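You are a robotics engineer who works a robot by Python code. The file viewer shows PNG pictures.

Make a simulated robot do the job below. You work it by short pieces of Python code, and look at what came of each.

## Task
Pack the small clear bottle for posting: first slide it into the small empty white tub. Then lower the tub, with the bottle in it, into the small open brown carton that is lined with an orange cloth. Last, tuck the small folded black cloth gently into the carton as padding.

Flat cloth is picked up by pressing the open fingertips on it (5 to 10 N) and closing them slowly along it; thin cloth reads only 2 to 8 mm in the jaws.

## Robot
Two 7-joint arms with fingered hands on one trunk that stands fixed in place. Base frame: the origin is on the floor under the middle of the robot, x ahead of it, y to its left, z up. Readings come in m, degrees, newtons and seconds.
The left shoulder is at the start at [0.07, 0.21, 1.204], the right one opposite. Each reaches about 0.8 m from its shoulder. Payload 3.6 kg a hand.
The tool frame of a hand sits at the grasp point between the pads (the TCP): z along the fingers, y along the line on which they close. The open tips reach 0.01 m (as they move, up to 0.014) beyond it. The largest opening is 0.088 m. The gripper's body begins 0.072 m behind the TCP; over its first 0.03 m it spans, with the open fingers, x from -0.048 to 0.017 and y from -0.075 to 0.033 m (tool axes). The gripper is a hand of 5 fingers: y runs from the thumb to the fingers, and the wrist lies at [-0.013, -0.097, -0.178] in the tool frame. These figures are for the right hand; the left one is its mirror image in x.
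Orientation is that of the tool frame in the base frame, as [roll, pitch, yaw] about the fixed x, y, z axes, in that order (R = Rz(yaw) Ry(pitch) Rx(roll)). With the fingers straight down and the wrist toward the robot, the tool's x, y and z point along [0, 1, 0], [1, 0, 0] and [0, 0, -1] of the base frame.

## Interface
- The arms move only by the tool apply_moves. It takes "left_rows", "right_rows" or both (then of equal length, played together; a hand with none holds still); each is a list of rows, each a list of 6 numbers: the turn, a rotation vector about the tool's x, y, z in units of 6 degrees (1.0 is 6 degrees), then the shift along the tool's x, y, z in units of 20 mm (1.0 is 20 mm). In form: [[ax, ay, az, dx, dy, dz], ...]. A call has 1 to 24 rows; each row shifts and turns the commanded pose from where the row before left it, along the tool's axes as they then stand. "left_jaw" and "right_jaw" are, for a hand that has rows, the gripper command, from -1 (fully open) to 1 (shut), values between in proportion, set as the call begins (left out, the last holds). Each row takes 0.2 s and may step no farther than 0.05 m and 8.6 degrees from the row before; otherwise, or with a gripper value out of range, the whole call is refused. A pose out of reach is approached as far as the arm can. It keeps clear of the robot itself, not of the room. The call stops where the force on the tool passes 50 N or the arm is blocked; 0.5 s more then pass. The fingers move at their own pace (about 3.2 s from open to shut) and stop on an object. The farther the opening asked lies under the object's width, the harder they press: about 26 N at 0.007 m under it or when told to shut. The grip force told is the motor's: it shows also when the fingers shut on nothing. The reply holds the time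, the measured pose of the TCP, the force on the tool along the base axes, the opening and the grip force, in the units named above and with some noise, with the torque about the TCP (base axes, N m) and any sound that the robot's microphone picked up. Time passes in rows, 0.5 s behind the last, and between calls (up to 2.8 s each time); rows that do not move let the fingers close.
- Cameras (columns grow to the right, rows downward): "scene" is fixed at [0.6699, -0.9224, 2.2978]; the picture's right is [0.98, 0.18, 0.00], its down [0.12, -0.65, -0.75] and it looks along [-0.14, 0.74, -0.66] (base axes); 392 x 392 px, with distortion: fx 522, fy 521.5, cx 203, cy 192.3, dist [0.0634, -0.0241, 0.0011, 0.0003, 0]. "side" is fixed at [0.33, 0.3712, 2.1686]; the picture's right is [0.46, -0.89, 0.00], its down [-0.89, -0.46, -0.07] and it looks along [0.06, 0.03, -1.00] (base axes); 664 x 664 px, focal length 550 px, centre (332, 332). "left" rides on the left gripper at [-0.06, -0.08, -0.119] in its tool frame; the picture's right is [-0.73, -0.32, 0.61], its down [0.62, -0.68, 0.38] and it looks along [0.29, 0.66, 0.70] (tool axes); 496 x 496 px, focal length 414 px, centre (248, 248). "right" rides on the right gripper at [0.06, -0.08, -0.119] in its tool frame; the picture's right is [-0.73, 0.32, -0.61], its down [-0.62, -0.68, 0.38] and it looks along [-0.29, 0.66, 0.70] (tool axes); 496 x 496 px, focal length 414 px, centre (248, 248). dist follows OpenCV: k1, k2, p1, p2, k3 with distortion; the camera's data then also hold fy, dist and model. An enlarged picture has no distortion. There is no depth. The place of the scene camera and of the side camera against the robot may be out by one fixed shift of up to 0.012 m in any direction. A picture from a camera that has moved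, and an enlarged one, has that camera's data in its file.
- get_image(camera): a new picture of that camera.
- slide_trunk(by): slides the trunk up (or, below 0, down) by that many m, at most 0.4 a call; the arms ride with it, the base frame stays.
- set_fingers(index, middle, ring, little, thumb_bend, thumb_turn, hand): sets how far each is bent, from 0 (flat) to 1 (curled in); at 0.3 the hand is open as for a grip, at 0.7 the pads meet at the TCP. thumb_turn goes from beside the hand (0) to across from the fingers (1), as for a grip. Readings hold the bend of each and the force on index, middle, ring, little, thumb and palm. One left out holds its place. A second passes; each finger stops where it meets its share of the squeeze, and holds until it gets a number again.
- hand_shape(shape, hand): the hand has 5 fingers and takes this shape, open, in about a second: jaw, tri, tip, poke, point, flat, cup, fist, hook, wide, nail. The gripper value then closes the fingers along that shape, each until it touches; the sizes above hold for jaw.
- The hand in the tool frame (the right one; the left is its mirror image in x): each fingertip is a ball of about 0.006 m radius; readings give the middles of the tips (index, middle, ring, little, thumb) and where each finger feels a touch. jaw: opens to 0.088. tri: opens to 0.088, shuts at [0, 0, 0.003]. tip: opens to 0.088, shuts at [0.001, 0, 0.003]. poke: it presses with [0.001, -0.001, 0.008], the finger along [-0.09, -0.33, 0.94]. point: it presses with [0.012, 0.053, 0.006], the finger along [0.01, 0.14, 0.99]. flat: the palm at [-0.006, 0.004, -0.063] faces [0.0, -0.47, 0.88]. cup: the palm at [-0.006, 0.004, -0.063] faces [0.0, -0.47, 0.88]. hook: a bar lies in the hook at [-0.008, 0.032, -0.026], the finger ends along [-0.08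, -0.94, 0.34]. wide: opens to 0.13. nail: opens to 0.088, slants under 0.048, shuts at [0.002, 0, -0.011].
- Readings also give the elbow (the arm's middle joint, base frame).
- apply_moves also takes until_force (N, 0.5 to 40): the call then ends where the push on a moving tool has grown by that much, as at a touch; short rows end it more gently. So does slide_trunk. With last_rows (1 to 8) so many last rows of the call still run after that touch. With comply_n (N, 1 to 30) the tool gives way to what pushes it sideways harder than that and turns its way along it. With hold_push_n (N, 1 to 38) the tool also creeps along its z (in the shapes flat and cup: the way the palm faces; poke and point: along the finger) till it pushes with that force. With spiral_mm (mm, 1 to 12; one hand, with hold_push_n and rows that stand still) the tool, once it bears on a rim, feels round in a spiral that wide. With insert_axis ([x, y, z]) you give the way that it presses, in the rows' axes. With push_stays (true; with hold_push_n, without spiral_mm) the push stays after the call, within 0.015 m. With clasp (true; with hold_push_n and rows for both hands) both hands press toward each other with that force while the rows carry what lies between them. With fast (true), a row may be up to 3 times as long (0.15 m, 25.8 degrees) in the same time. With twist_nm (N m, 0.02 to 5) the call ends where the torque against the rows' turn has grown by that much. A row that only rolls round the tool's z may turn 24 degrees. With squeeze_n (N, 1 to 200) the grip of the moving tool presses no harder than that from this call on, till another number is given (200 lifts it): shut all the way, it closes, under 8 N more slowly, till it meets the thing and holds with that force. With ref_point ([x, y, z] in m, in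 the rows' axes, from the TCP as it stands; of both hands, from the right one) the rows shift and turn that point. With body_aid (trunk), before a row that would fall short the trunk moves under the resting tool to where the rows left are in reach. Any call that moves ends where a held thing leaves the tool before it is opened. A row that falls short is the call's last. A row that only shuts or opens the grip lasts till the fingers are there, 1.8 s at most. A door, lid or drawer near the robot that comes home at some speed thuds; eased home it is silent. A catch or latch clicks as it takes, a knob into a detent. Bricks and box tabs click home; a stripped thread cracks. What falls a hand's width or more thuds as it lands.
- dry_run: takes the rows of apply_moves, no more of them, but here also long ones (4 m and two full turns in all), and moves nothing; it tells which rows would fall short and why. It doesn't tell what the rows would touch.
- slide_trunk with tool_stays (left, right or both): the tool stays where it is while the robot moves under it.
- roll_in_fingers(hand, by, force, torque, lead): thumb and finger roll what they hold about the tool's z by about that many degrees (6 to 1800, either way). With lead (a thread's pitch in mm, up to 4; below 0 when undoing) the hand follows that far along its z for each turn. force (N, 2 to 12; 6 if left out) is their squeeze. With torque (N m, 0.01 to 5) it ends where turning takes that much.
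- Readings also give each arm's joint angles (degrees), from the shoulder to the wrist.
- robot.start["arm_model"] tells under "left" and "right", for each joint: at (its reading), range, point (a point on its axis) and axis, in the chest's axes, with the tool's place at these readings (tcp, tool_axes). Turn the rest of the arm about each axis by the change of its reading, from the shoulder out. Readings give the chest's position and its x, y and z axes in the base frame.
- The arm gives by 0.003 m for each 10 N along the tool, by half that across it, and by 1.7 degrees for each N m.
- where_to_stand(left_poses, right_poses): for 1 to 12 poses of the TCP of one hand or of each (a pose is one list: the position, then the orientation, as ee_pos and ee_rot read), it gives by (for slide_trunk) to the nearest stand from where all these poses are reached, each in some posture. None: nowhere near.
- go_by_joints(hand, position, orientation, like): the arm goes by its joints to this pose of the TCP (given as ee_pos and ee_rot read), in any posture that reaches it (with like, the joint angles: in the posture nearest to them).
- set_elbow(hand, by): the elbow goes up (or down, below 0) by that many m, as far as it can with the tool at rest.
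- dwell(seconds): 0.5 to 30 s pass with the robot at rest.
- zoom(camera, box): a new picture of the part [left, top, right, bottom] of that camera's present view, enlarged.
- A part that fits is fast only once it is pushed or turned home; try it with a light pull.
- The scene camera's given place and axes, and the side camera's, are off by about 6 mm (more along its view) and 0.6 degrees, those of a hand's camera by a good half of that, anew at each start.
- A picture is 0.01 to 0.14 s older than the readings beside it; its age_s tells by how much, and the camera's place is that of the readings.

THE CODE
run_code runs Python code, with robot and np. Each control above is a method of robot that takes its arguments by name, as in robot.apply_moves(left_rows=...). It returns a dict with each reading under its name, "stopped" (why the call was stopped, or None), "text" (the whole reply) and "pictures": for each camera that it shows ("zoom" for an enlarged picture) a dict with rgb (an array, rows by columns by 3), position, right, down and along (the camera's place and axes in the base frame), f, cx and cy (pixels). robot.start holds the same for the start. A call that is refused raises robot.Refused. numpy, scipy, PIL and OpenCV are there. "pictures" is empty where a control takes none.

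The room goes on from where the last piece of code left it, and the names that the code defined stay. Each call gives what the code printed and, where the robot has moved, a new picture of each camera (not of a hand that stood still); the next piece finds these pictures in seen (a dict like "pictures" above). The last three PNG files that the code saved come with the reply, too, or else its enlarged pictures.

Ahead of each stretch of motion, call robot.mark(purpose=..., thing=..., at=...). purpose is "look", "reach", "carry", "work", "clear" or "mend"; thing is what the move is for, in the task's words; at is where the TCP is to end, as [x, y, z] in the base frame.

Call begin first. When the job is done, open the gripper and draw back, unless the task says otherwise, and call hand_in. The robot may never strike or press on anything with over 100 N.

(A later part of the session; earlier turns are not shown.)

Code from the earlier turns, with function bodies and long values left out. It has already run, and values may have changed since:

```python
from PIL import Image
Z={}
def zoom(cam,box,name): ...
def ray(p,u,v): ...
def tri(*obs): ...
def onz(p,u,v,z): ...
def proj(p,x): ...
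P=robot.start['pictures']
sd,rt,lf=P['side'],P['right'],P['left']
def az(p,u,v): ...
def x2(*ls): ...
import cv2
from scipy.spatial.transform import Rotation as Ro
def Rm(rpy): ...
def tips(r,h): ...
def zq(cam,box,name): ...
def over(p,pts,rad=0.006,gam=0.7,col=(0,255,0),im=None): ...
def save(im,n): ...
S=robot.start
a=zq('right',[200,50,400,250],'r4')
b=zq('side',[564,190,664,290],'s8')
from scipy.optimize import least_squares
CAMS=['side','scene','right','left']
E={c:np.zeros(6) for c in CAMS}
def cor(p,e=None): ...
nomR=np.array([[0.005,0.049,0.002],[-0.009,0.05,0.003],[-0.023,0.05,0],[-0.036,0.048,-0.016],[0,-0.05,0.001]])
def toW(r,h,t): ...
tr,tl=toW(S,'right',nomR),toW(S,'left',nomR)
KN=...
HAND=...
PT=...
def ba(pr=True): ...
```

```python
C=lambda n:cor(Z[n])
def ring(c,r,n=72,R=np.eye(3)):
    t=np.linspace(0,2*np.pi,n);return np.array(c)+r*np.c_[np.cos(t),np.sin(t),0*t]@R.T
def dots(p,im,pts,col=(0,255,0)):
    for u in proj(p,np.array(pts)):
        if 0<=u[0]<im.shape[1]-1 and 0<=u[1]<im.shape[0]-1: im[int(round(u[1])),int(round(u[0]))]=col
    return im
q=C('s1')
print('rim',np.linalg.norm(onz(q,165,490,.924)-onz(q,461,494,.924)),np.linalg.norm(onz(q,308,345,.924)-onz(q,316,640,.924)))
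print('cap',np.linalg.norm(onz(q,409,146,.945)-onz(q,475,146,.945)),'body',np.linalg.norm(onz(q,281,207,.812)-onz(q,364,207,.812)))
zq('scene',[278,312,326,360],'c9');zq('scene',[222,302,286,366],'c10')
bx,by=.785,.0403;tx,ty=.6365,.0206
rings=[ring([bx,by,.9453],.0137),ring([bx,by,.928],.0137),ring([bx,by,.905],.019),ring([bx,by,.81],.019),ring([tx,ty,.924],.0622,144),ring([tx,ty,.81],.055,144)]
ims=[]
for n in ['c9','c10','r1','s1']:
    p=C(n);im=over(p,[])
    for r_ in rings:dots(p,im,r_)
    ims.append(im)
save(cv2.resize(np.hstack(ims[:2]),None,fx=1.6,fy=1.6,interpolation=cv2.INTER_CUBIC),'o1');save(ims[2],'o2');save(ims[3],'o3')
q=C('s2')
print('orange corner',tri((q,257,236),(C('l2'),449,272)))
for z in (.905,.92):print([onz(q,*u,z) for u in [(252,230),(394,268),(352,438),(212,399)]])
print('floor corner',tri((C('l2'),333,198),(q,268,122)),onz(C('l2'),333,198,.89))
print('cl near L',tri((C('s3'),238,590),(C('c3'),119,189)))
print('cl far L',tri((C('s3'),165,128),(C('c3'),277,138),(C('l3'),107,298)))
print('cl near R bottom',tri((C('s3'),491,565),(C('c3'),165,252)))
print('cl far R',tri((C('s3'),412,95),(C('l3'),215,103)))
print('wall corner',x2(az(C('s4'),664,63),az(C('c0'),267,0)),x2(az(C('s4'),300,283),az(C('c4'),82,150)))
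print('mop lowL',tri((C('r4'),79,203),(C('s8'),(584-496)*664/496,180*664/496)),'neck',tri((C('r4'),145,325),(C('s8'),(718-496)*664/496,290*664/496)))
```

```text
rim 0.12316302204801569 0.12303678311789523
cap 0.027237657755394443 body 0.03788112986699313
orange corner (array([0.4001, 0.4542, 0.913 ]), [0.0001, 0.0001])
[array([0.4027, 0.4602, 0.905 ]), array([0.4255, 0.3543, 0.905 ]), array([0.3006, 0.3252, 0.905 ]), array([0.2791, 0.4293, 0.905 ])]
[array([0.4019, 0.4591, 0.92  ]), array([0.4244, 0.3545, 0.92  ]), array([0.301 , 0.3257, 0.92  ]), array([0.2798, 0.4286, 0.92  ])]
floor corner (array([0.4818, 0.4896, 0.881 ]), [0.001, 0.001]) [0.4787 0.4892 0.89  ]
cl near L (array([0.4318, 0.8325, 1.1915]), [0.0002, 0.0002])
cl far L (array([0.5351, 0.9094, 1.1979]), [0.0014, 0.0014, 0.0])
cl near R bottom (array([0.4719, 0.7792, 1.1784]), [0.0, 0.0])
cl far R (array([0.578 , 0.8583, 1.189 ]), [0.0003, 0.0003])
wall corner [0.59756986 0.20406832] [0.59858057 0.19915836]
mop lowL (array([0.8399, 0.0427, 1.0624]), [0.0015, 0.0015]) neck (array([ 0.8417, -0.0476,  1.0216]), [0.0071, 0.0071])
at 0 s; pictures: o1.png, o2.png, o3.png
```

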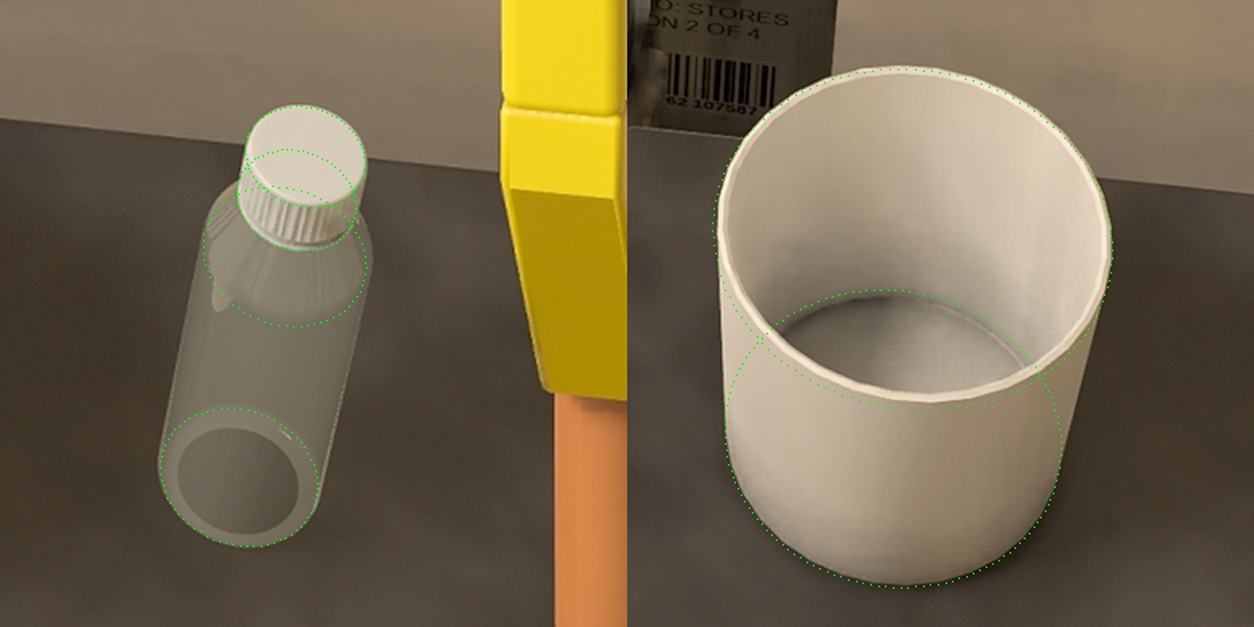

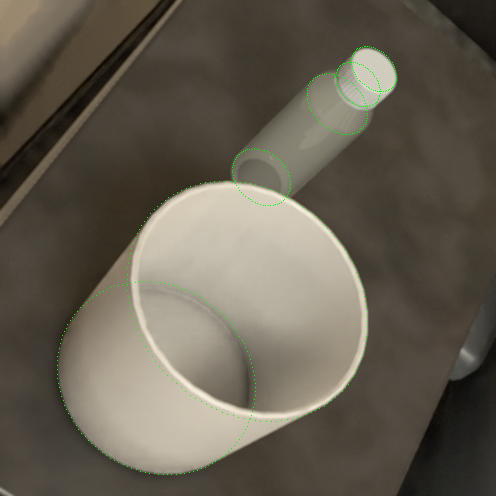

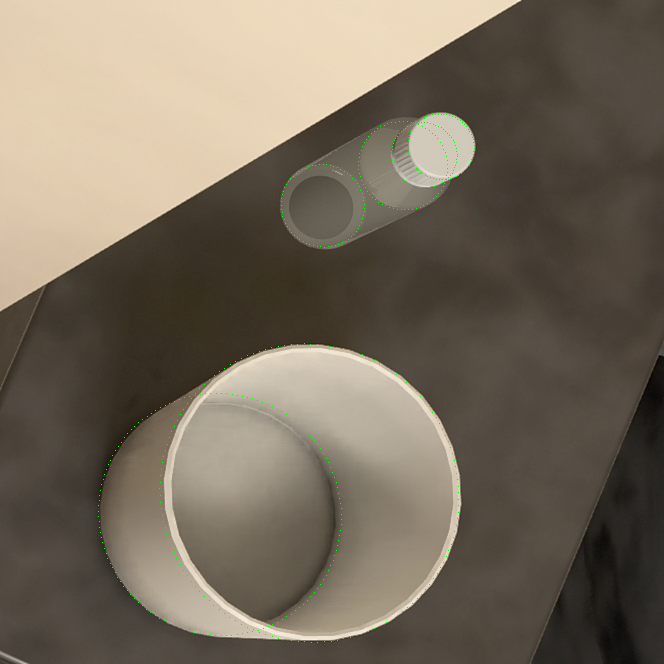

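```python
AM=S['arm_model']
def fk(h,q,cz=1.2039):
    m=AM[h];T=np.eye(4);pts=[]
    for i in range(7):
        a=np.array(m['axis'][i]);a=a/np.linalg.norm(a);p=np.array(m['point'][i])
        pts.append(T[:3,:3]@p+T[:3,3])
        R=Ro.from_rotvec(a*np.radians(q[i]-m['at'][i])).as_matrix();D=np.eye(4);D[:3,:3]=R;D[:3,3]=p-R@p;T=T@D
    A=np.array(S['chest axes']).T;c=np.array([.0008,.0006,cz])
    return A@(T[:3,:3]@m['tcp']+T[:3,3])+c,A@T[:3,:3]@np.array(m['tool_axes']).T,np.array(pts)@A.T+c
def ik(h,p,R,q0,cz=1.2039,w=1e-5):
    rg=np.array(AM[h]['range']);q0=np.clip(q0,rg[:,0]+.5,rg[:,1]-.5)
    def f(q):
        a,b,_=fk(h,q,cz);return np.r_[a-p,.2*Ro.from_matrix(b@R.T).as_rotvec(),w*(q-q0)]
    s=least_squares(f,q0,bounds=(rg[:,0],rg[:,1]),max_nfev=60);return s.x,np.linalg.norm(s.fun[:6])
R0=np.array([[0,1,0],[1,0,0],[0,0,-1.]])
def ori(yaw,ty=0,tx=0):
    # yaw about base z, then tilt about tool y, then about tool x
    return Ro.from_euler('z',yaw,degrees=True).as_matrix()@R0@Ro.from_euler('y',ty,degrees=True).as_matrix()@Ro.from_euler('x',tx,degrees=True).as_matrix()
def rpy(R): return Ro.from_matrix(R).as_euler('xyz',degrees=True)
print(fk('right',S['right_joint angles'])[0],fk('right',S['right_joint angles'])[2].round(3))
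G=np.array([bx,by,.937])
for h,sg in(('right',1),('left',-1)):
  sh=np.array([.07,-.211*sg]);wr=np.array([-.013*sg,-.097,-.178])
  for ty_ in(-55,-45,-35,-25,25,35,45):
    for tx_ in(0,-10):
      best=min(((np.linalg.norm((G+ori(y,ty_,tx_)@wr)[:2]-sh),y) for y in range(-100,101,5)))
      print(h,ty_,tx_,round(best[0],3),best[1],(G+ori(best[1],ty_,tx_)@wr).round(3))
for e in (2,10,20,30,40,50):
    q=np.array(S['right_joint angles']);q[3]=e;pp=fk('right',q)[2];print(e,np.linalg.norm(pp[5]-pp[1]))
```

```text
[0.34266996 0.04762748 1.37081236] [[ 0.069 -0.143  1.204]
 [ 0.069 -0.211  1.204]
 [ 0.087 -0.226  1.293]
 [ 0.139 -0.234  1.503]
 [ 0.177 -0.15   1.537]
 [ 0.246  0.035  1.549]
 [ 0.279  0.035  1.505]]
right -55 0 0.589 75 [ 0.626 -0.018  1.05 ]
right -55 -10 0.582 65 [ 0.621 -0.023  1.039]
right -45 0 0.606 70 [ 0.642 -0.011  1.072]
right -45 -10 0.595 60 [ 0.633 -0.018  1.058]
right -35 0 0.625 65 [ 0.661 -0.009  1.09 ]
right -35 -10 0.608 50 [ 0.642 -0.005  1.074]
right -25 0 0.642 55 [ 0.677 -0.003  1.104]
right -25 -10 0.62 45 [ 0.657 -0.01   1.086]
right 25 0 0.628 -25 [0.66  0.002 1.093]
right 25 -10 0.609 -15 [ 0.642 -0.003  1.075]
right 35 0 0.609 -30 [ 0.645 -0.009  1.075]
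right 35 -10 0.596 -20 [ 0.631 -0.012  1.059]
right 45 0 0.592 -35 [ 0.628 -0.015  1.054]
right 45 -10 0.583 -25 [ 0.619 -0.016  1.04 ]
left -55 0 0.554 45 [0.608 0.08  1.028]
left -55 -10 0.549 35 [0.603 0.08  1.017]
left -45 0 0.569 40 [0.624 0.081 1.054]
left -45 -10 0.56 30 [0.615 0.082 1.04 ]
left -35 0 0.586 35 [0.641 0.077 1.075]
left -35 -10 0.573 25 [0.628 0.079 1.059]
left -25 0 0.605 30 [0.657 0.067 1.093]
left -25 -10 0.586 20 [0.639 0.071 1.075]
left 25 0 0.619 -45 [0.672 0.064 1.104]
left 25 -10 0.597 -35 [0.65  0.068 1.086]
left 35 0 0.602 -55 [0.654 0.067 1.09 ]
left 35 -10 0.585 -45 [0.639 0.073 1.074]
left 45 0 0.583 -65 [0.638 0.079 1.072]
left 45 -10 0.572 -55 [0.628 0.085 1.058]
2 0.5989530656514761
10 0.6008315109367887
20 0.5990661942088399
30 0.5927446533306465
40 0.5819150968769101
50 0.5666601227011406
at 0 s; pictures: none, as the robot has not moved
```

```python
from scipy.spatial.transform import Slerp
from scipy.interpolate import CubicSpline, PchipInterpolator
cb=tri((C('s2'),190,528),(C('c6'),111,200));print('camera body in tool',(cb[0]-S['left_ee_pos'])@Rm(S['left_ee_rot']),cb[1])
def pose(r,h): return np.array(r[h+'_ee_pos']),Rm(r[h+'_ee_rot'])
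def torows(p0,Ra,ps,Rs):
    rows=[]
    for p,R in zip(ps,Rs):
        rows.append([float(v) for v in np.r_[np.degrees(Ro.from_matrix(Ra.T@R).as_rotvec())/6,Ra.T@(p-p0)/.02]]);p0,Ra=p,R
    return rows
def path(wps,n,ramp=3,endv=None):
    ps=np.array([w[0] for w in wps]);Rs=Ro.from_matrix([w[1] for w in wps])
    d=[max(np.linalg.norm(ps[i+1]-ps[i]),.3*(Rs[i].inv()*Rs[i+1]).magnitude(),1e-4) for i in range(len(ps)-1)]
    s=np.r_[0,np.cumsum(d)]
    v=np.array([min(1,(i+.7)/ramp,(n-i-.3)/ramp) for i in range(n)]);t=np.minimum(np.cumsum(v)/v.sum()*s[-1],s[-1])
    pp=PchipInterpolator(s,ps)(t);RR=Slerp(s,Rs)(t).as_matrix()
    rows=torows(ps[0],wps[0][1],pp,RR);a=np.array(rows)
    path.last=(pp,RR);path.mx=(round(np.linalg.norm(a[:,3:],axis=1).max()*.02,3),round(np.linalg.norm(a[:,:3],axis=1).max()*6,1))
    return rows
for y_,ty_,tx_ in((75,-55,0),(70,-50,-3),(68,-50,-6),(65,-46,-7)):
    R=ori(y_,ty_,tx_);g=np.array([bx,by,.936])-R[:,2]*.006
    print(y_,ty_,tx_,robot.where_to_stand(right_poses=[list(g)+list(rpy(R))])['text'],(g+R@[-.013,-.097,-.178]).round(3),(g+R@[.064,-.09,-.13]).round(3))
Rb=ori(70,-51,-4);Gb=np.array([bx,by,.936])-Rb[:,2]*.006
p,R=pose(S,'right')
rows=path([(p,R),(Gb+[-.05,.01,.05+.13],Rb),(Gb+[0,0,.13],Rb)],22);print(path.mx)
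r=robot.dry_run(right_rows=rows);print(r['text'],r.keys())
```

```text
camera body in tool [-0.0621528  -0.08726306 -0.1310525 ] [0.0001, 0.0001]
75 -55 0 by: None [ 0.622 -0.016  1.052] [ 0.619 -0.008  0.962]
70 -50 -3 by: None [ 0.628 -0.016  1.061] [ 0.619 -0.002  0.971]
68 -50 -6 by: None [ 0.627 -0.021  1.057] [ 0.619 -0.004  0.968]
65 -46 -7 by: None [ 0.632 -0.019  1.064] [0.619 0.001 0.976]
(np.float64(0.028), np.float64(5.1))
right hand would fall short: row 18, 19, 20, 21 (row 18: joint 3, 7 at its end (1 is at the shoulder); short by 0.004 m and 1.0 degrees; another posture of the arm reaches the last pose; with body_aid the robot looks for a place from which the rows are in reach)
right fingertips at the last pose, as now bent (base frame): [[0.793, 0.088, 1.068], [0.802, 0.086, 1.079], [0.808, 0.084, 1.091], [0.803, 0.082, 1.111], [0.766, -0.007, 1.068]] dict_keys(['stopped', 'text', 'right hand would fall short', 'right fingertips at the last pose, as now bent (base frame)', 'pictures'])
at 0 s; pictures: scene, side
```

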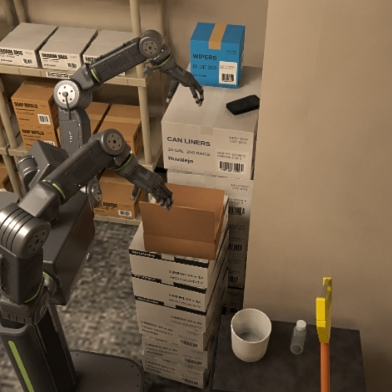

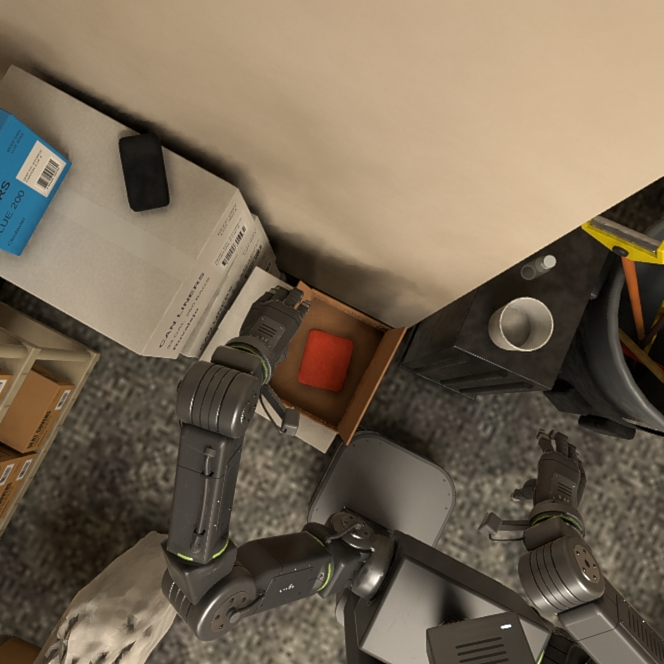

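```python
def track(h,q,pp,RR,cz):
    out=[]
    for p,R in zip(pp,RR):
        q,e=ik(h,p,R,q,cz);out.append((q,e,fk(h,q,cz)[2]))
    return out
for h,opts in (('right',[(70,-51,-4),(60,-51,-8),(60,-45,-12),(75,-60,0),(-30,45,-5),(-35,55,0)]),('left',[(-65,45,0),(-60,45,-5),(-50,45,-5),(-45,40,-10),(40,-45,0),(35,-35,0),(30,-35,-5),(20,-25,-10)])):
  for o in opts:
    R=ori(*o);g=np.array([bx,by,.936])-R[:,2]*.006
    w=robot.where_to_stand(**{h+'_poses':[list(g)+list(rpy(R))]})['text']
    dz=.12
    rows=path([pose(S,h),(g+[-.05,.01,.05+dz],R),(g+[0,0,dz],R)],22)
    t=track(h,np.array(S[h+'_joint angles']),*path.last,1.2039)
    print(h,o,w,t[-1][0].round(),round(t[-1][1],4),'\n    ',robot.dry_run(**{h+'_rows':rows})['text'].split('\n')[0][:200])
```

```text
right (70, -51, -4) by: None [ 105.   -8. -147.   44. -101.    4. -172.] 0.0148 
     right hand would fall short: row 19, 20, 22 (row 19: joint 3, 7 at its end (1 is at the shoulder); short by 0.02 m and 0.0 degrees; another posture of the arm reaches the last pose; with body_aid the 
right (60, -51, -8) by: None [ 104.  -11. -147.   40.  -96.   10. -172.] 0.0055 
     right hand would fall short: row 21, 22 (row 21: joint 3, 7 at its end (1 is at the shoulder); short by 0.008 m and 0.0 degrees; another posture of the arm reaches the last pose; with body_aid the rob
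right (60, -45, -12) by: None [ 105.   -8. -147.   43.  -93.    4. -172.] 0.0137 
     right hand would fall short: row 19, 20, 21 (row 19: joint 3, 7 at its end (1 is at the shoulder); short by 0.01 m and 0.0 degrees; another posture of the arm reaches the last pose; with body_aid the 
right (75, -60, 0) by: None [ 103.   -9. -147.   42. -114.    5. -167.] 0.0 
     every row is in reach
right (-30, 45, -5) by: None [ 101.   -9. -142.   37.  -90.   24.  -61.] 0.0 
     every row is in reach
right (-35, 55, 0) by: None [ 103.   -6. -146.   44. -111.   17.  -29.] 0.0 
     every row is in reach
left (-65, 45, 0) by: None [-66. 147.  54.  88.  48. -14.  15.] 0.1256 
     left hand would fall short: row 15, 16, 17, 18, 19, 20, 21 (row 15: joint 1, 2 at its end (1 is at the shoulder); short by 0.017 m and 2.0 degrees; another posture of the arm reaches the last pose; wi
left (-60, 45, -5) by: None [-66. 147.  53.  88.  39. -13.  26.] 0.1233 
     left hand would fall short: row 15, 16, 17, 18, 19, 20, 21 (row 15: joint 1, 2 at its end (1 is at the shoulder); short by 0.008 m and 1.0 degrees; another posture of the arm reaches the last pose; wi
left (-50, 45, -5) by: None [-66. 147.  55.  90.  37. -20.  34.] 0.1317 
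     left hand would fall short: row 15, 16, 17, 18, 19, 20, 21, 22 (row 15: joint 1, 2 at its end (1 is at the shoulder); short by 0.037 m and 4.0 degrees; another posture of the arm reaches the last pose
left (-45, 40, -10) by: None [-66. 147.  54.  89.  36. -19.  41.] 0.1287 
     left hand would fall short: row 15, 16, 17, 18, 19, 20, 21, 22 (row 15: joint 1, 2 at its end (1 is at the shoulder); short by 0.025 m and 2.0 degrees; another posture of the arm reaches the last pose
left (40, -45, 0) by: -0.1 [-66. 147.  53.  89.  45. -29. 146.] 0.1197 
     left hand would fall short: row 16, 17, 18, 19, 20, 21, 22 (row 16: joint 1, 2 at its end (1 is at the shoulder); short by 0.016 m and 2.0 degrees; another posture of the arm reaches the last pose; wi
left (35, -35, 0) by: None [-66. 147.  54.  87.  55. -30. 129.] 0.1255 
     left hand would fall short: row 15, 16, 17, 18, 19, 20, 21, 22 (row 15: joint 1, 2 at its end (1 is at the shoulder); short by 0.008 m and 1.0 degrees; another posture of the arm reaches the last pose
left (30, -35, -5) by: None [-66. 147.  54.  88.  50. -29. 130.] 0.1236 
     left hand would fall short: row 16, 17, 18, 19, 20, 21, 22 (row 16: joint 1, 2 at its end (1 is at the shoulder); short by 0.035 m and 3.0 degrees; another posture of the arm reaches the last pose; wi
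left (20, -25, -10) by: None [-66. 147.  54.  88.  50. -30. 117.] 0.1274 
     left hand would fall short: row 15, 16, 17, 18, 19, 20, 21, 22 (row 15: joint 1, 2 at its end (1 is at the shoulder); short by 0.013 m and 1.0 degrees; another posture of the arm reaches the last pose
at 0 s; pictures: scene, side
```

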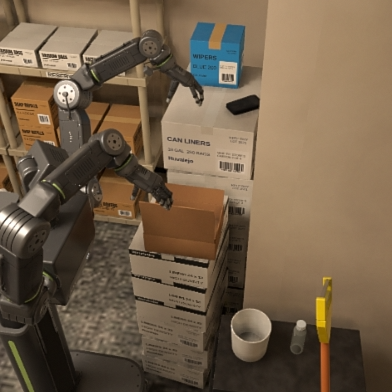

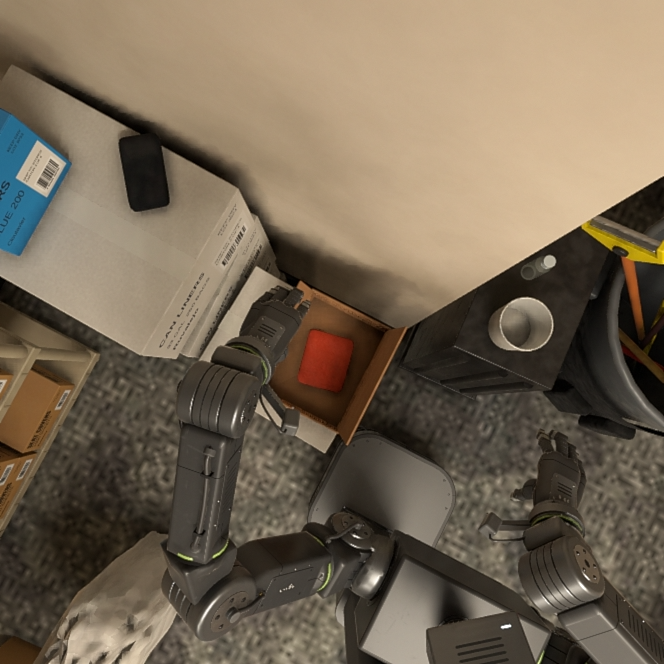

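```python
def show(r,hs=('right',)):
    print('t',r.get('time_s'),'stopped',r['stopped'],'chest',r.get('chest position'))
    for h in hs:
        for k in('ee_pos','ee_rot','wrist_force','moment','grip_width','finger_force','bend','finger forces','fingertips','joint angles','elbow'):
            print(' ',h,k,r.get(h+'_'+k))
    for l in r['text'].split('\n'):
        if not l.startswith(('left_','right_','time_s','chest','trunk')) or 'touch' in l or 'mean' in l: print('  >',l)
robot.mark(purpose='reach',thing='small clear bottle',at=[0.783,0.037,0.942])
r=robot.hand_shape(shape='tri',hand='right')
r=robot.slide_trunk(by=-0.12);show(r)
a=zq('scene',[115,175,190,250],'c11');b=zq('side',[465,400,575,510],'s9')
save(np.hstack([cv2.resize(over(cor(a),tips(r,'right')),(664,664)),over(cor(b),tips(r,'right'))]),'o1')
```

```text
t 2.8 stopped None chest [0.001, 0.0014, 1.0844]
  right ee_pos [0.3442, 0.0515, 1.2504]
  right ee_rot [-179.9, 0.1, 90.0]
  right wrist_force [-0.2, -1.0, -0.2]
  right moment [0.0, 0.01, 0.0]
  right grip_width 0.0864
  right finger_force 0.0
  right bend [0.31, 0.3, 0.95, 0.96, 0.3, 0.97]
  right finger forces [0.0, 0.0, 0.0, 0.1, 0.0, 0.0]
  right fingertips [[0.0073, 0.0492, 0.0023], [-0.0067, 0.0503, 0.0028], [-0.021, -0.006, -0.0464], [-0.0305, -0.0067, -0.0519], [0.0004, -0.0495, 0.0007]]
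  right joint angles [168.5, 9.4, -108.9, 91.5, -48.8, 81.0, -108.3]
  right elbow [0.1409, -0.2346, 1.381]
at 3 s; pictures: scene, right, left, side, o1.png
```

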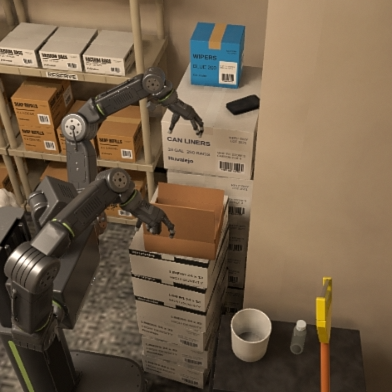

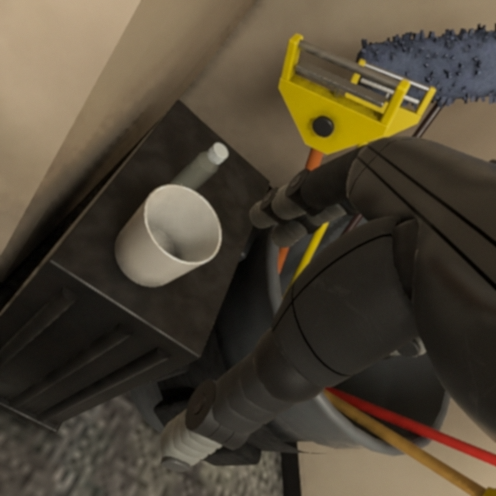

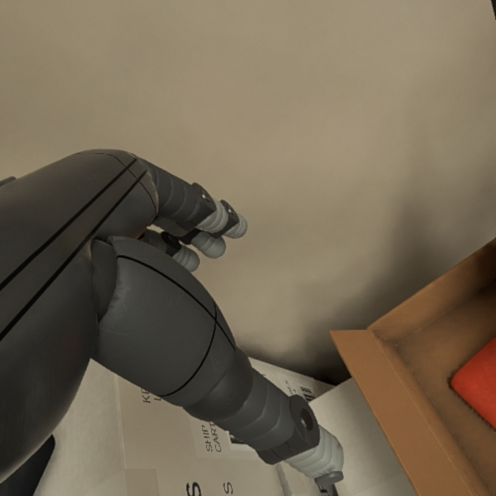

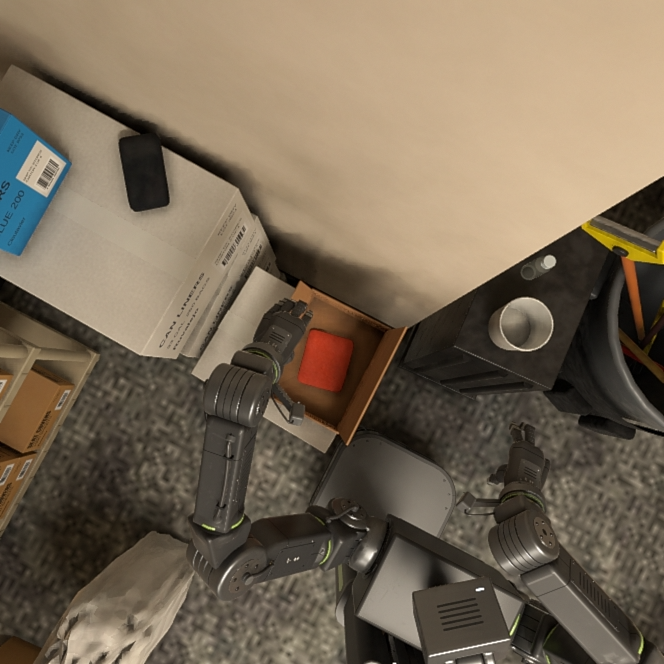

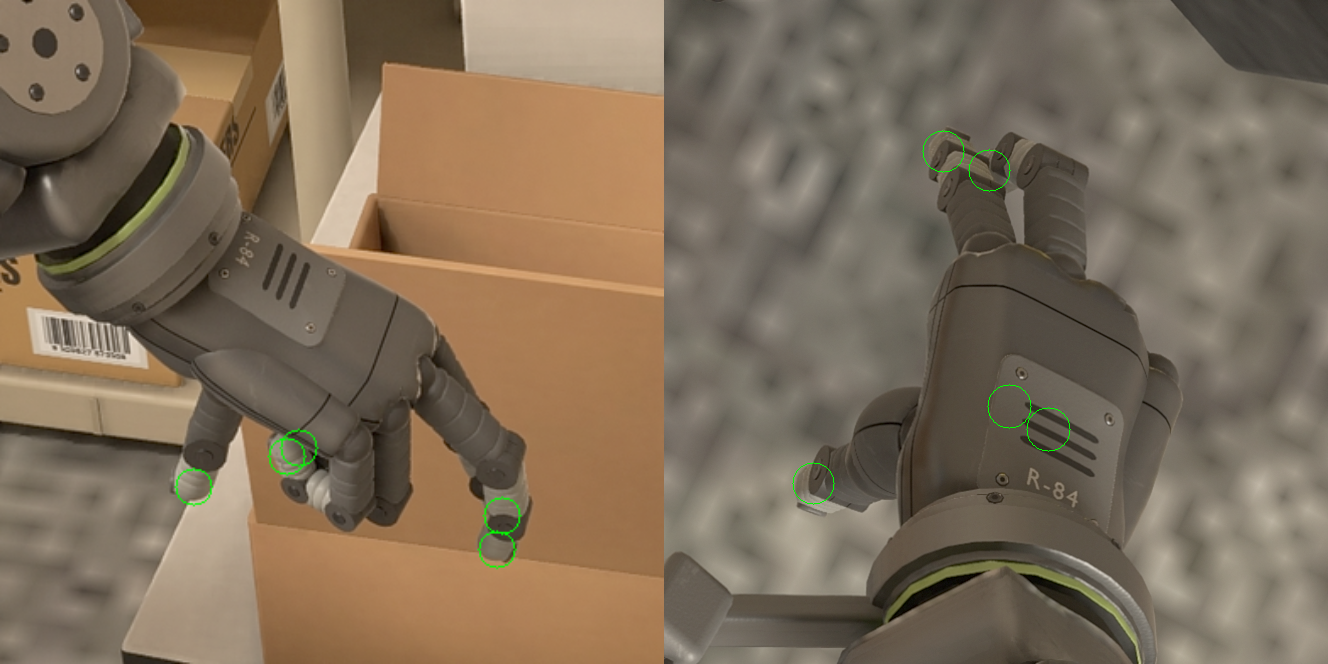

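```python
last=r
a=zq('right',[100,135,260,295],'r5');zq('left',[316,316,496,496],'l6')
im=over(a,[]);rings=[ring([bx,by,.9453],.0137),ring([bx,by,.930],.0137),ring([tx,ty,.926],.061,144)]
for r_ in rings:dots(cor(a),im,r_)
save(np.hstack([im,Z['l6']['rgb']]),'o1')
for o in [(-30,45,-4),(-28,42,-5),(-27,40,-5),(-25,38,-6)]:
    Rb=ori(*o);Gb=np.array([bx,by,.9365])-Rb[:,2]*.006
    pre=Gb-Rb[:,2]*.045
    rows=path([pose(last,'right'),(pre+[-.05,-.01,.04],Rb),(pre,Rb)],16)
    T=Gb+[tx+.018-bx,ty-by,0]
    rows+=torows(pre,Rb,[Gb,Gb+[-.005,0,.03],Gb+[-.04,-.005,.135],T+[0,0,.14],T+[0,0,.07],T,T+[-.02,-.04,.06],T+[-.2,-.25,.12]],[Rb]*8)
    print(o,np.linalg.norm(Gb+Rb@[-.013,-.097,-.178]-[.069,-.211,1.084]).round(3),robot.dry_run(right_rows=rows)['text'].split('\n')[0][:250])
```

```text
(-30, 45, -4) 0.586 every row is in reach
(-28, 42, -5) 0.59 every row is in reach
(-27, 40, -5) 0.593 every row is in reach
(-25, 38, -6) 0.595 every row is in reach
at 3 s; pictures: scene, side, o1.png
```

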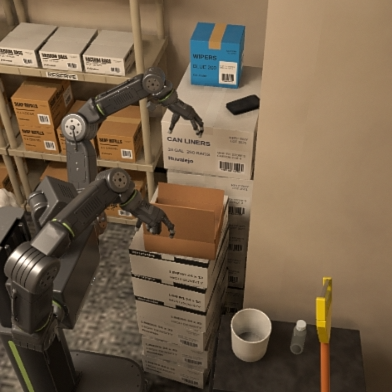

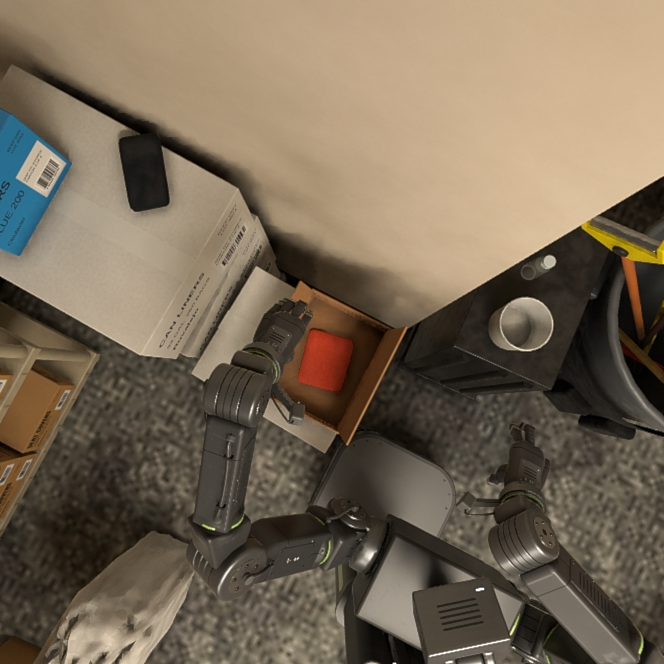

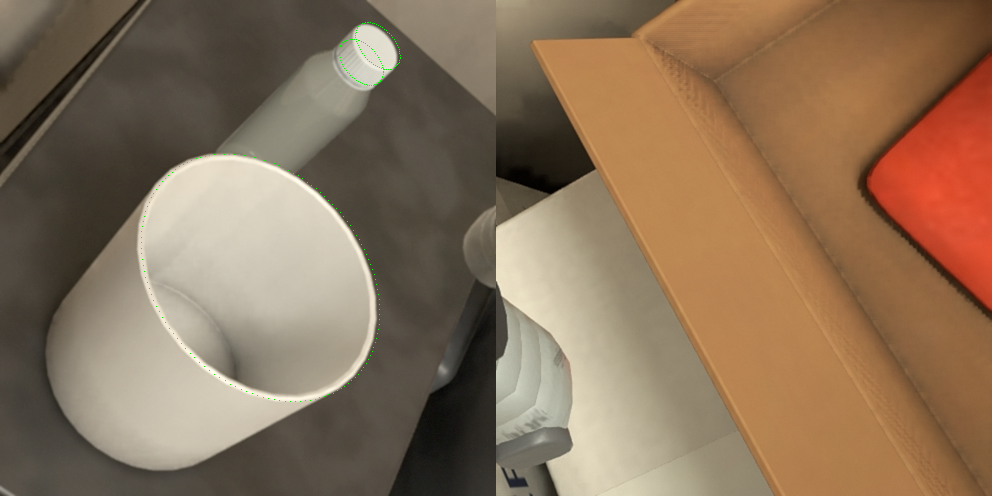

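```python
Rb=ori(-28,42,-4);Gb=np.array([bx,by,.9365])-Rb[:,2]*.006;pre=Gb-Rb[:,2]*.035
rows=path([pose(last,'right'),(pre+[-.045,-.015,.045],Rb),(pre,Rb)],20,4);print(path.mx)
robot.mark(purpose='reach',thing='small clear bottle',at=[float(v) for v in Gb])
last=robot.apply_moves(right_rows=rows,right_jaw=-0.3);show(last);print(pre,rpy(Rb))
def around(cam,X,half,name):
    p=robot.get_image(camera=cam)['pictures'][cam];p['cam']=cam;u=proj(cor(p),X);n=p['rgb'].shape[0]
    l=int(np.clip(u[0]-half,0,n-2*half));t=int(np.clip(u[1]-half,0,n-2*half))
    return zq(cam,[l,t,l+2*half,t+2*half],name)
def view(cam,X,half,name,rings=(),tp=(),size=600,gam=.7):
    p=cor(around(cam,X,half,name));im=over(p,tp,gam=gam)
    for r_ in rings:dots(p,im,r_)
    return cv2.resize(im,(size,size),interpolation=cv2.INTER_CUBIC) if size else im
X=[bx-.01,by,.94];tp=tips(last,'right')
save(np.hstack([view('right',X,130,'r6',rings,tp),view('scene',X,35,'c12',rings,tp),view('side',X,50,'s10',rings,tp)]),'o1')
```

```text
(np.float64(0.033), np.float64(3.6))
t 8.1 stopped None chest [0.0032, 0.0021, 1.0847]
  right ee_pos [0.7712, 0.0163, 0.9671]
  right ee_rot [175.9, -42.0, 61.9]
  right wrist_force [-0.1, 0.0, 0.7]
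  right moment [0.01, 0.02, 0.03]
  right grip_width 0.0582
  right finger_force 0.0
  right bend [0.44, 0.44, 0.95, 0.96, 0.44, 0.99]
  right finger forces [0.0, 0.0, 0.0, 0.0, 0.0, 0.0]
  right fingertips [[0.0065, 0.0336, 0.0035], [-0.0066, 0.0345, 0.0028], [-0.021, -0.006, -0.0464], [-0.0289, -0.0068, -0.0522], [-0.0004, -0.0353, 0.0022]]
  right joint angles [102.2, 3.7, -119.0, 49.1, -108.1, 34.7, -67.6]
  right elbow [0.374, -0.2064, 1.136]
  > right joints allow a turn about the tool's z of: [20.0, -80.0]
[0.76962648 0.0174786  0.96689472] [176. -42.  62.]
at 8 s; pictures: scene, right, side, o1.png
```

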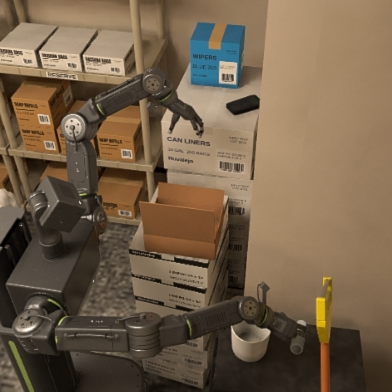

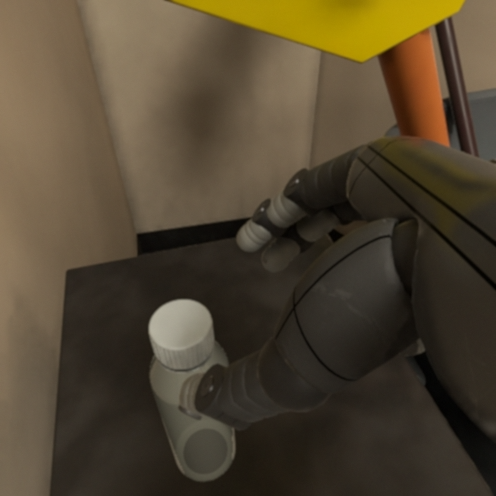

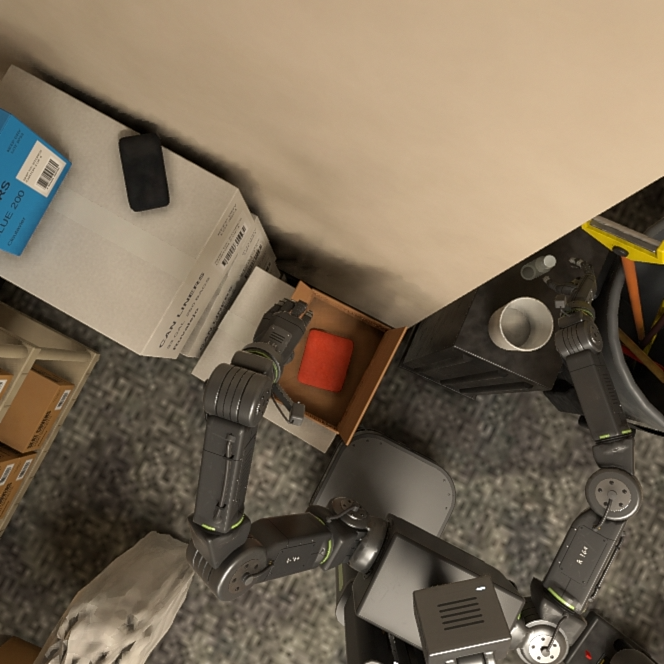

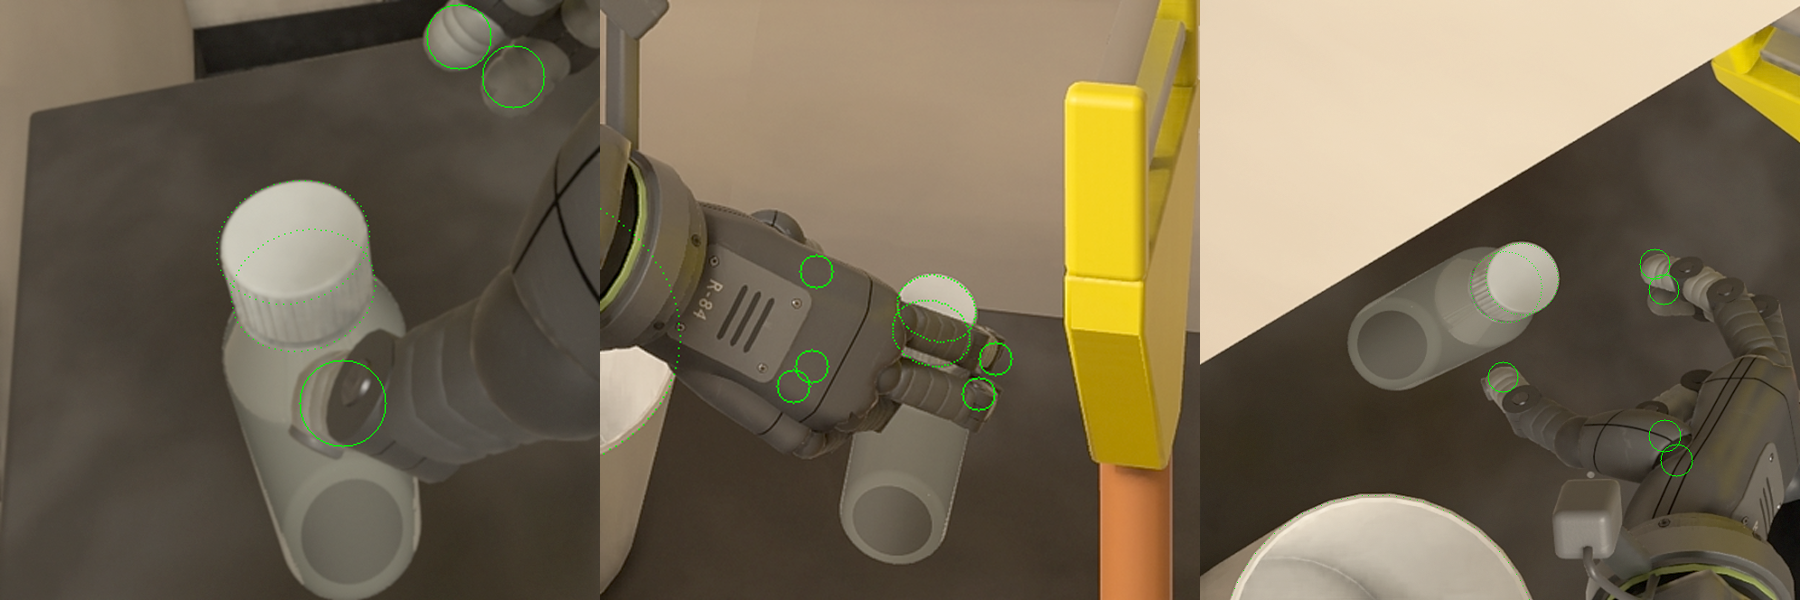

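```python
Gb=np.array([bx,by,.937])-Rb[:,2]*.0035
rows=path([pose(last,'right'),(Gb,Rb)],5,2)
last=robot.apply_moves(right_rows=rows);print(last['right_ee_pos'],Gb,last['right_finger forces'],last['stopped'])
if np.linalg.norm(np.array(last['right_ee_pos'])-Gb)<.003:
    last=robot.apply_moves(right_rows=[[0]*6]*2,right_jaw=1,squeeze_n=14)
show(last)
tp=tips(last,'right');print(tp.round(4))
save(np.hstack([view('right',X,130,'r7',rings,tp),view('scene',X,35,'c12',rings,tp),view('side',X,50,'s10',rings,tp)]),'o1')
```

```text
[0.7818, 0.0374, 0.9399] [0.78368763 0.03835183 0.93959467] [0.0, 0.1, 0.0, 0.0, 0.0, 0.0] None
t 12.2 stopped None chest [0.0011, 0.001, 1.0842]
  right ee_pos [0.783, 0.0374, 0.9405]
  right ee_rot [175.8, -42.0, 62.0]
  right wrist_force [0.5, -0.4, 2.4]
  right moment [0.0, -0.07, -0.04]
  right grip_width 0.0156
  right finger_force 14.1
  right bend [0.61, 0.63, 0.99, 1.0, 0.6, 1.0]
  right finger forces [6.3, 4.4, 0.0, 0.0, 9.9, 0.0]
  right fingertips [[0.0083, 0.0138, 0.0042], [-0.0082, 0.0128, 0.004], [-0.0212, -0.0058, -0.0516], [-0.0297, -0.0069, -0.0565], [-0.0013, -0.0192, 0.0024]]
  right joint angles [94.9, -2.6, -113.5, 36.0, -108.7, 34.2, -74.9]
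  right elbow [0.3737, -0.1652, 1.0984]
  > left_mean force: [0.05, 0.07, -0.02]
  > right_mean force: [0.19, 0.05, 0.54]
  > right_touch: [[0.0064, 0.0117, 0.006], [-0.0046, 0.0104, 0.0076], -, -, [0.0015, -0.0155, 0.0038]]
  > right joints allow a turn about the tool's z of: [10.0, -60.0]
[[ 0.7993  0.0381  0.9437]
 [ 0.7926  0.0277  0.9327]
 [ 0.7511 -0.0022  0.9642]
 [ 0.7454 -0.0099  0.9621]
 [ 0.767   0.0477  0.9368]]
at 12 s; pictures: scene, right, side, o1.png
```

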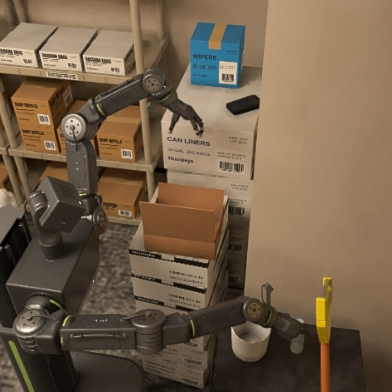

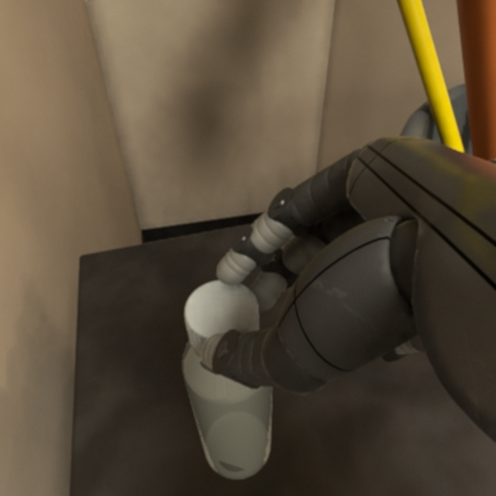

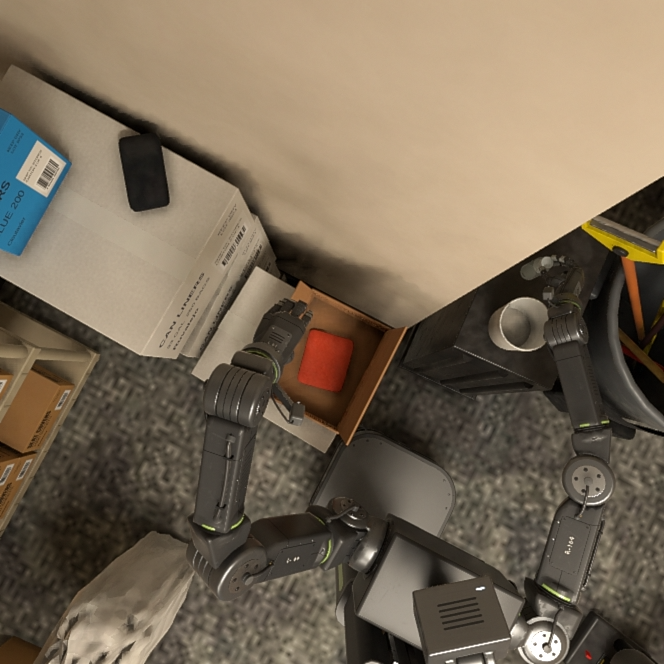

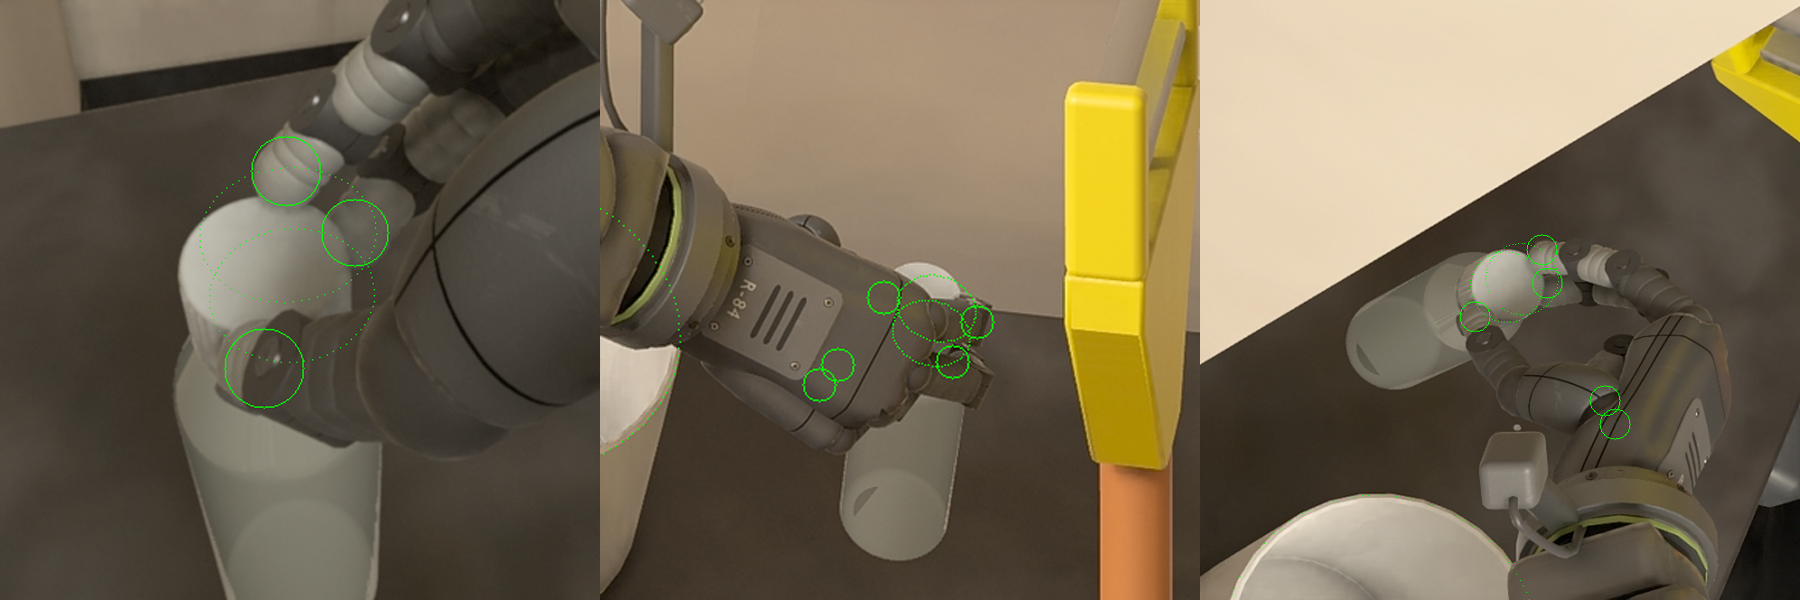

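```python
robot.mark(purpose='carry',thing='small clear bottle',at=[0.655,0.012,0.945])
p,R=pose(last,'right')
last=robot.apply_moves(right_rows=path([(p,R),(p+[-.004,0,.022],R)],4,2));show(last)
tp=tips(last,'right');X=[bx-.01,by,.92]
save(np.hstack([view('right',X,130,'r7',[],tp),view('scene',X,35,'c12',[],tp),view('side',X,50,'s10',[],tp)]),'o1')
```

```text
t 13.5 stopped None chest [0.0039, 0.0019, 1.084]
  right ee_pos [0.7784, 0.0365, 0.9621]
  right ee_rot [176.3, -42.2, 61.8]
  right wrist_force [0.4, 0.0, -1.1]
  right moment [-0.03, 0.01, -0.02]
  right grip_width 0.0143
  right finger_force 13.7
  right bend [0.64, 0.63, 1.0, 1.0, 0.61, 1.0]
  right finger forces [7.5, 9.4, 0.1, 0.0, 13.2, 0.1]
  right fingertips [[0.007, 0.0125, 0.0038], [-0.008, 0.0132, 0.0046], [-0.0208, -0.004, -0.0552], [-0.0302, -0.0053, -0.0589], [0.0005, -0.0171, 0.0032]]
  right joint angles [96.2, -0.5, -108.9, 39.4, -110.9, 37.2, -75.9]
  right elbow [0.3767, -0.1807, 1.1076]
  > right_touch: [[0.0065, 0.0113, 0.0093], [-0.0037, 0.0116, 0.0091], -, -, [0.0024, -0.0138, 0.004]]
  > right joints allow a turn about the tool's z of: [10.0, -70.0]
at 14 s; pictures: scene, right, side, o1.png
```

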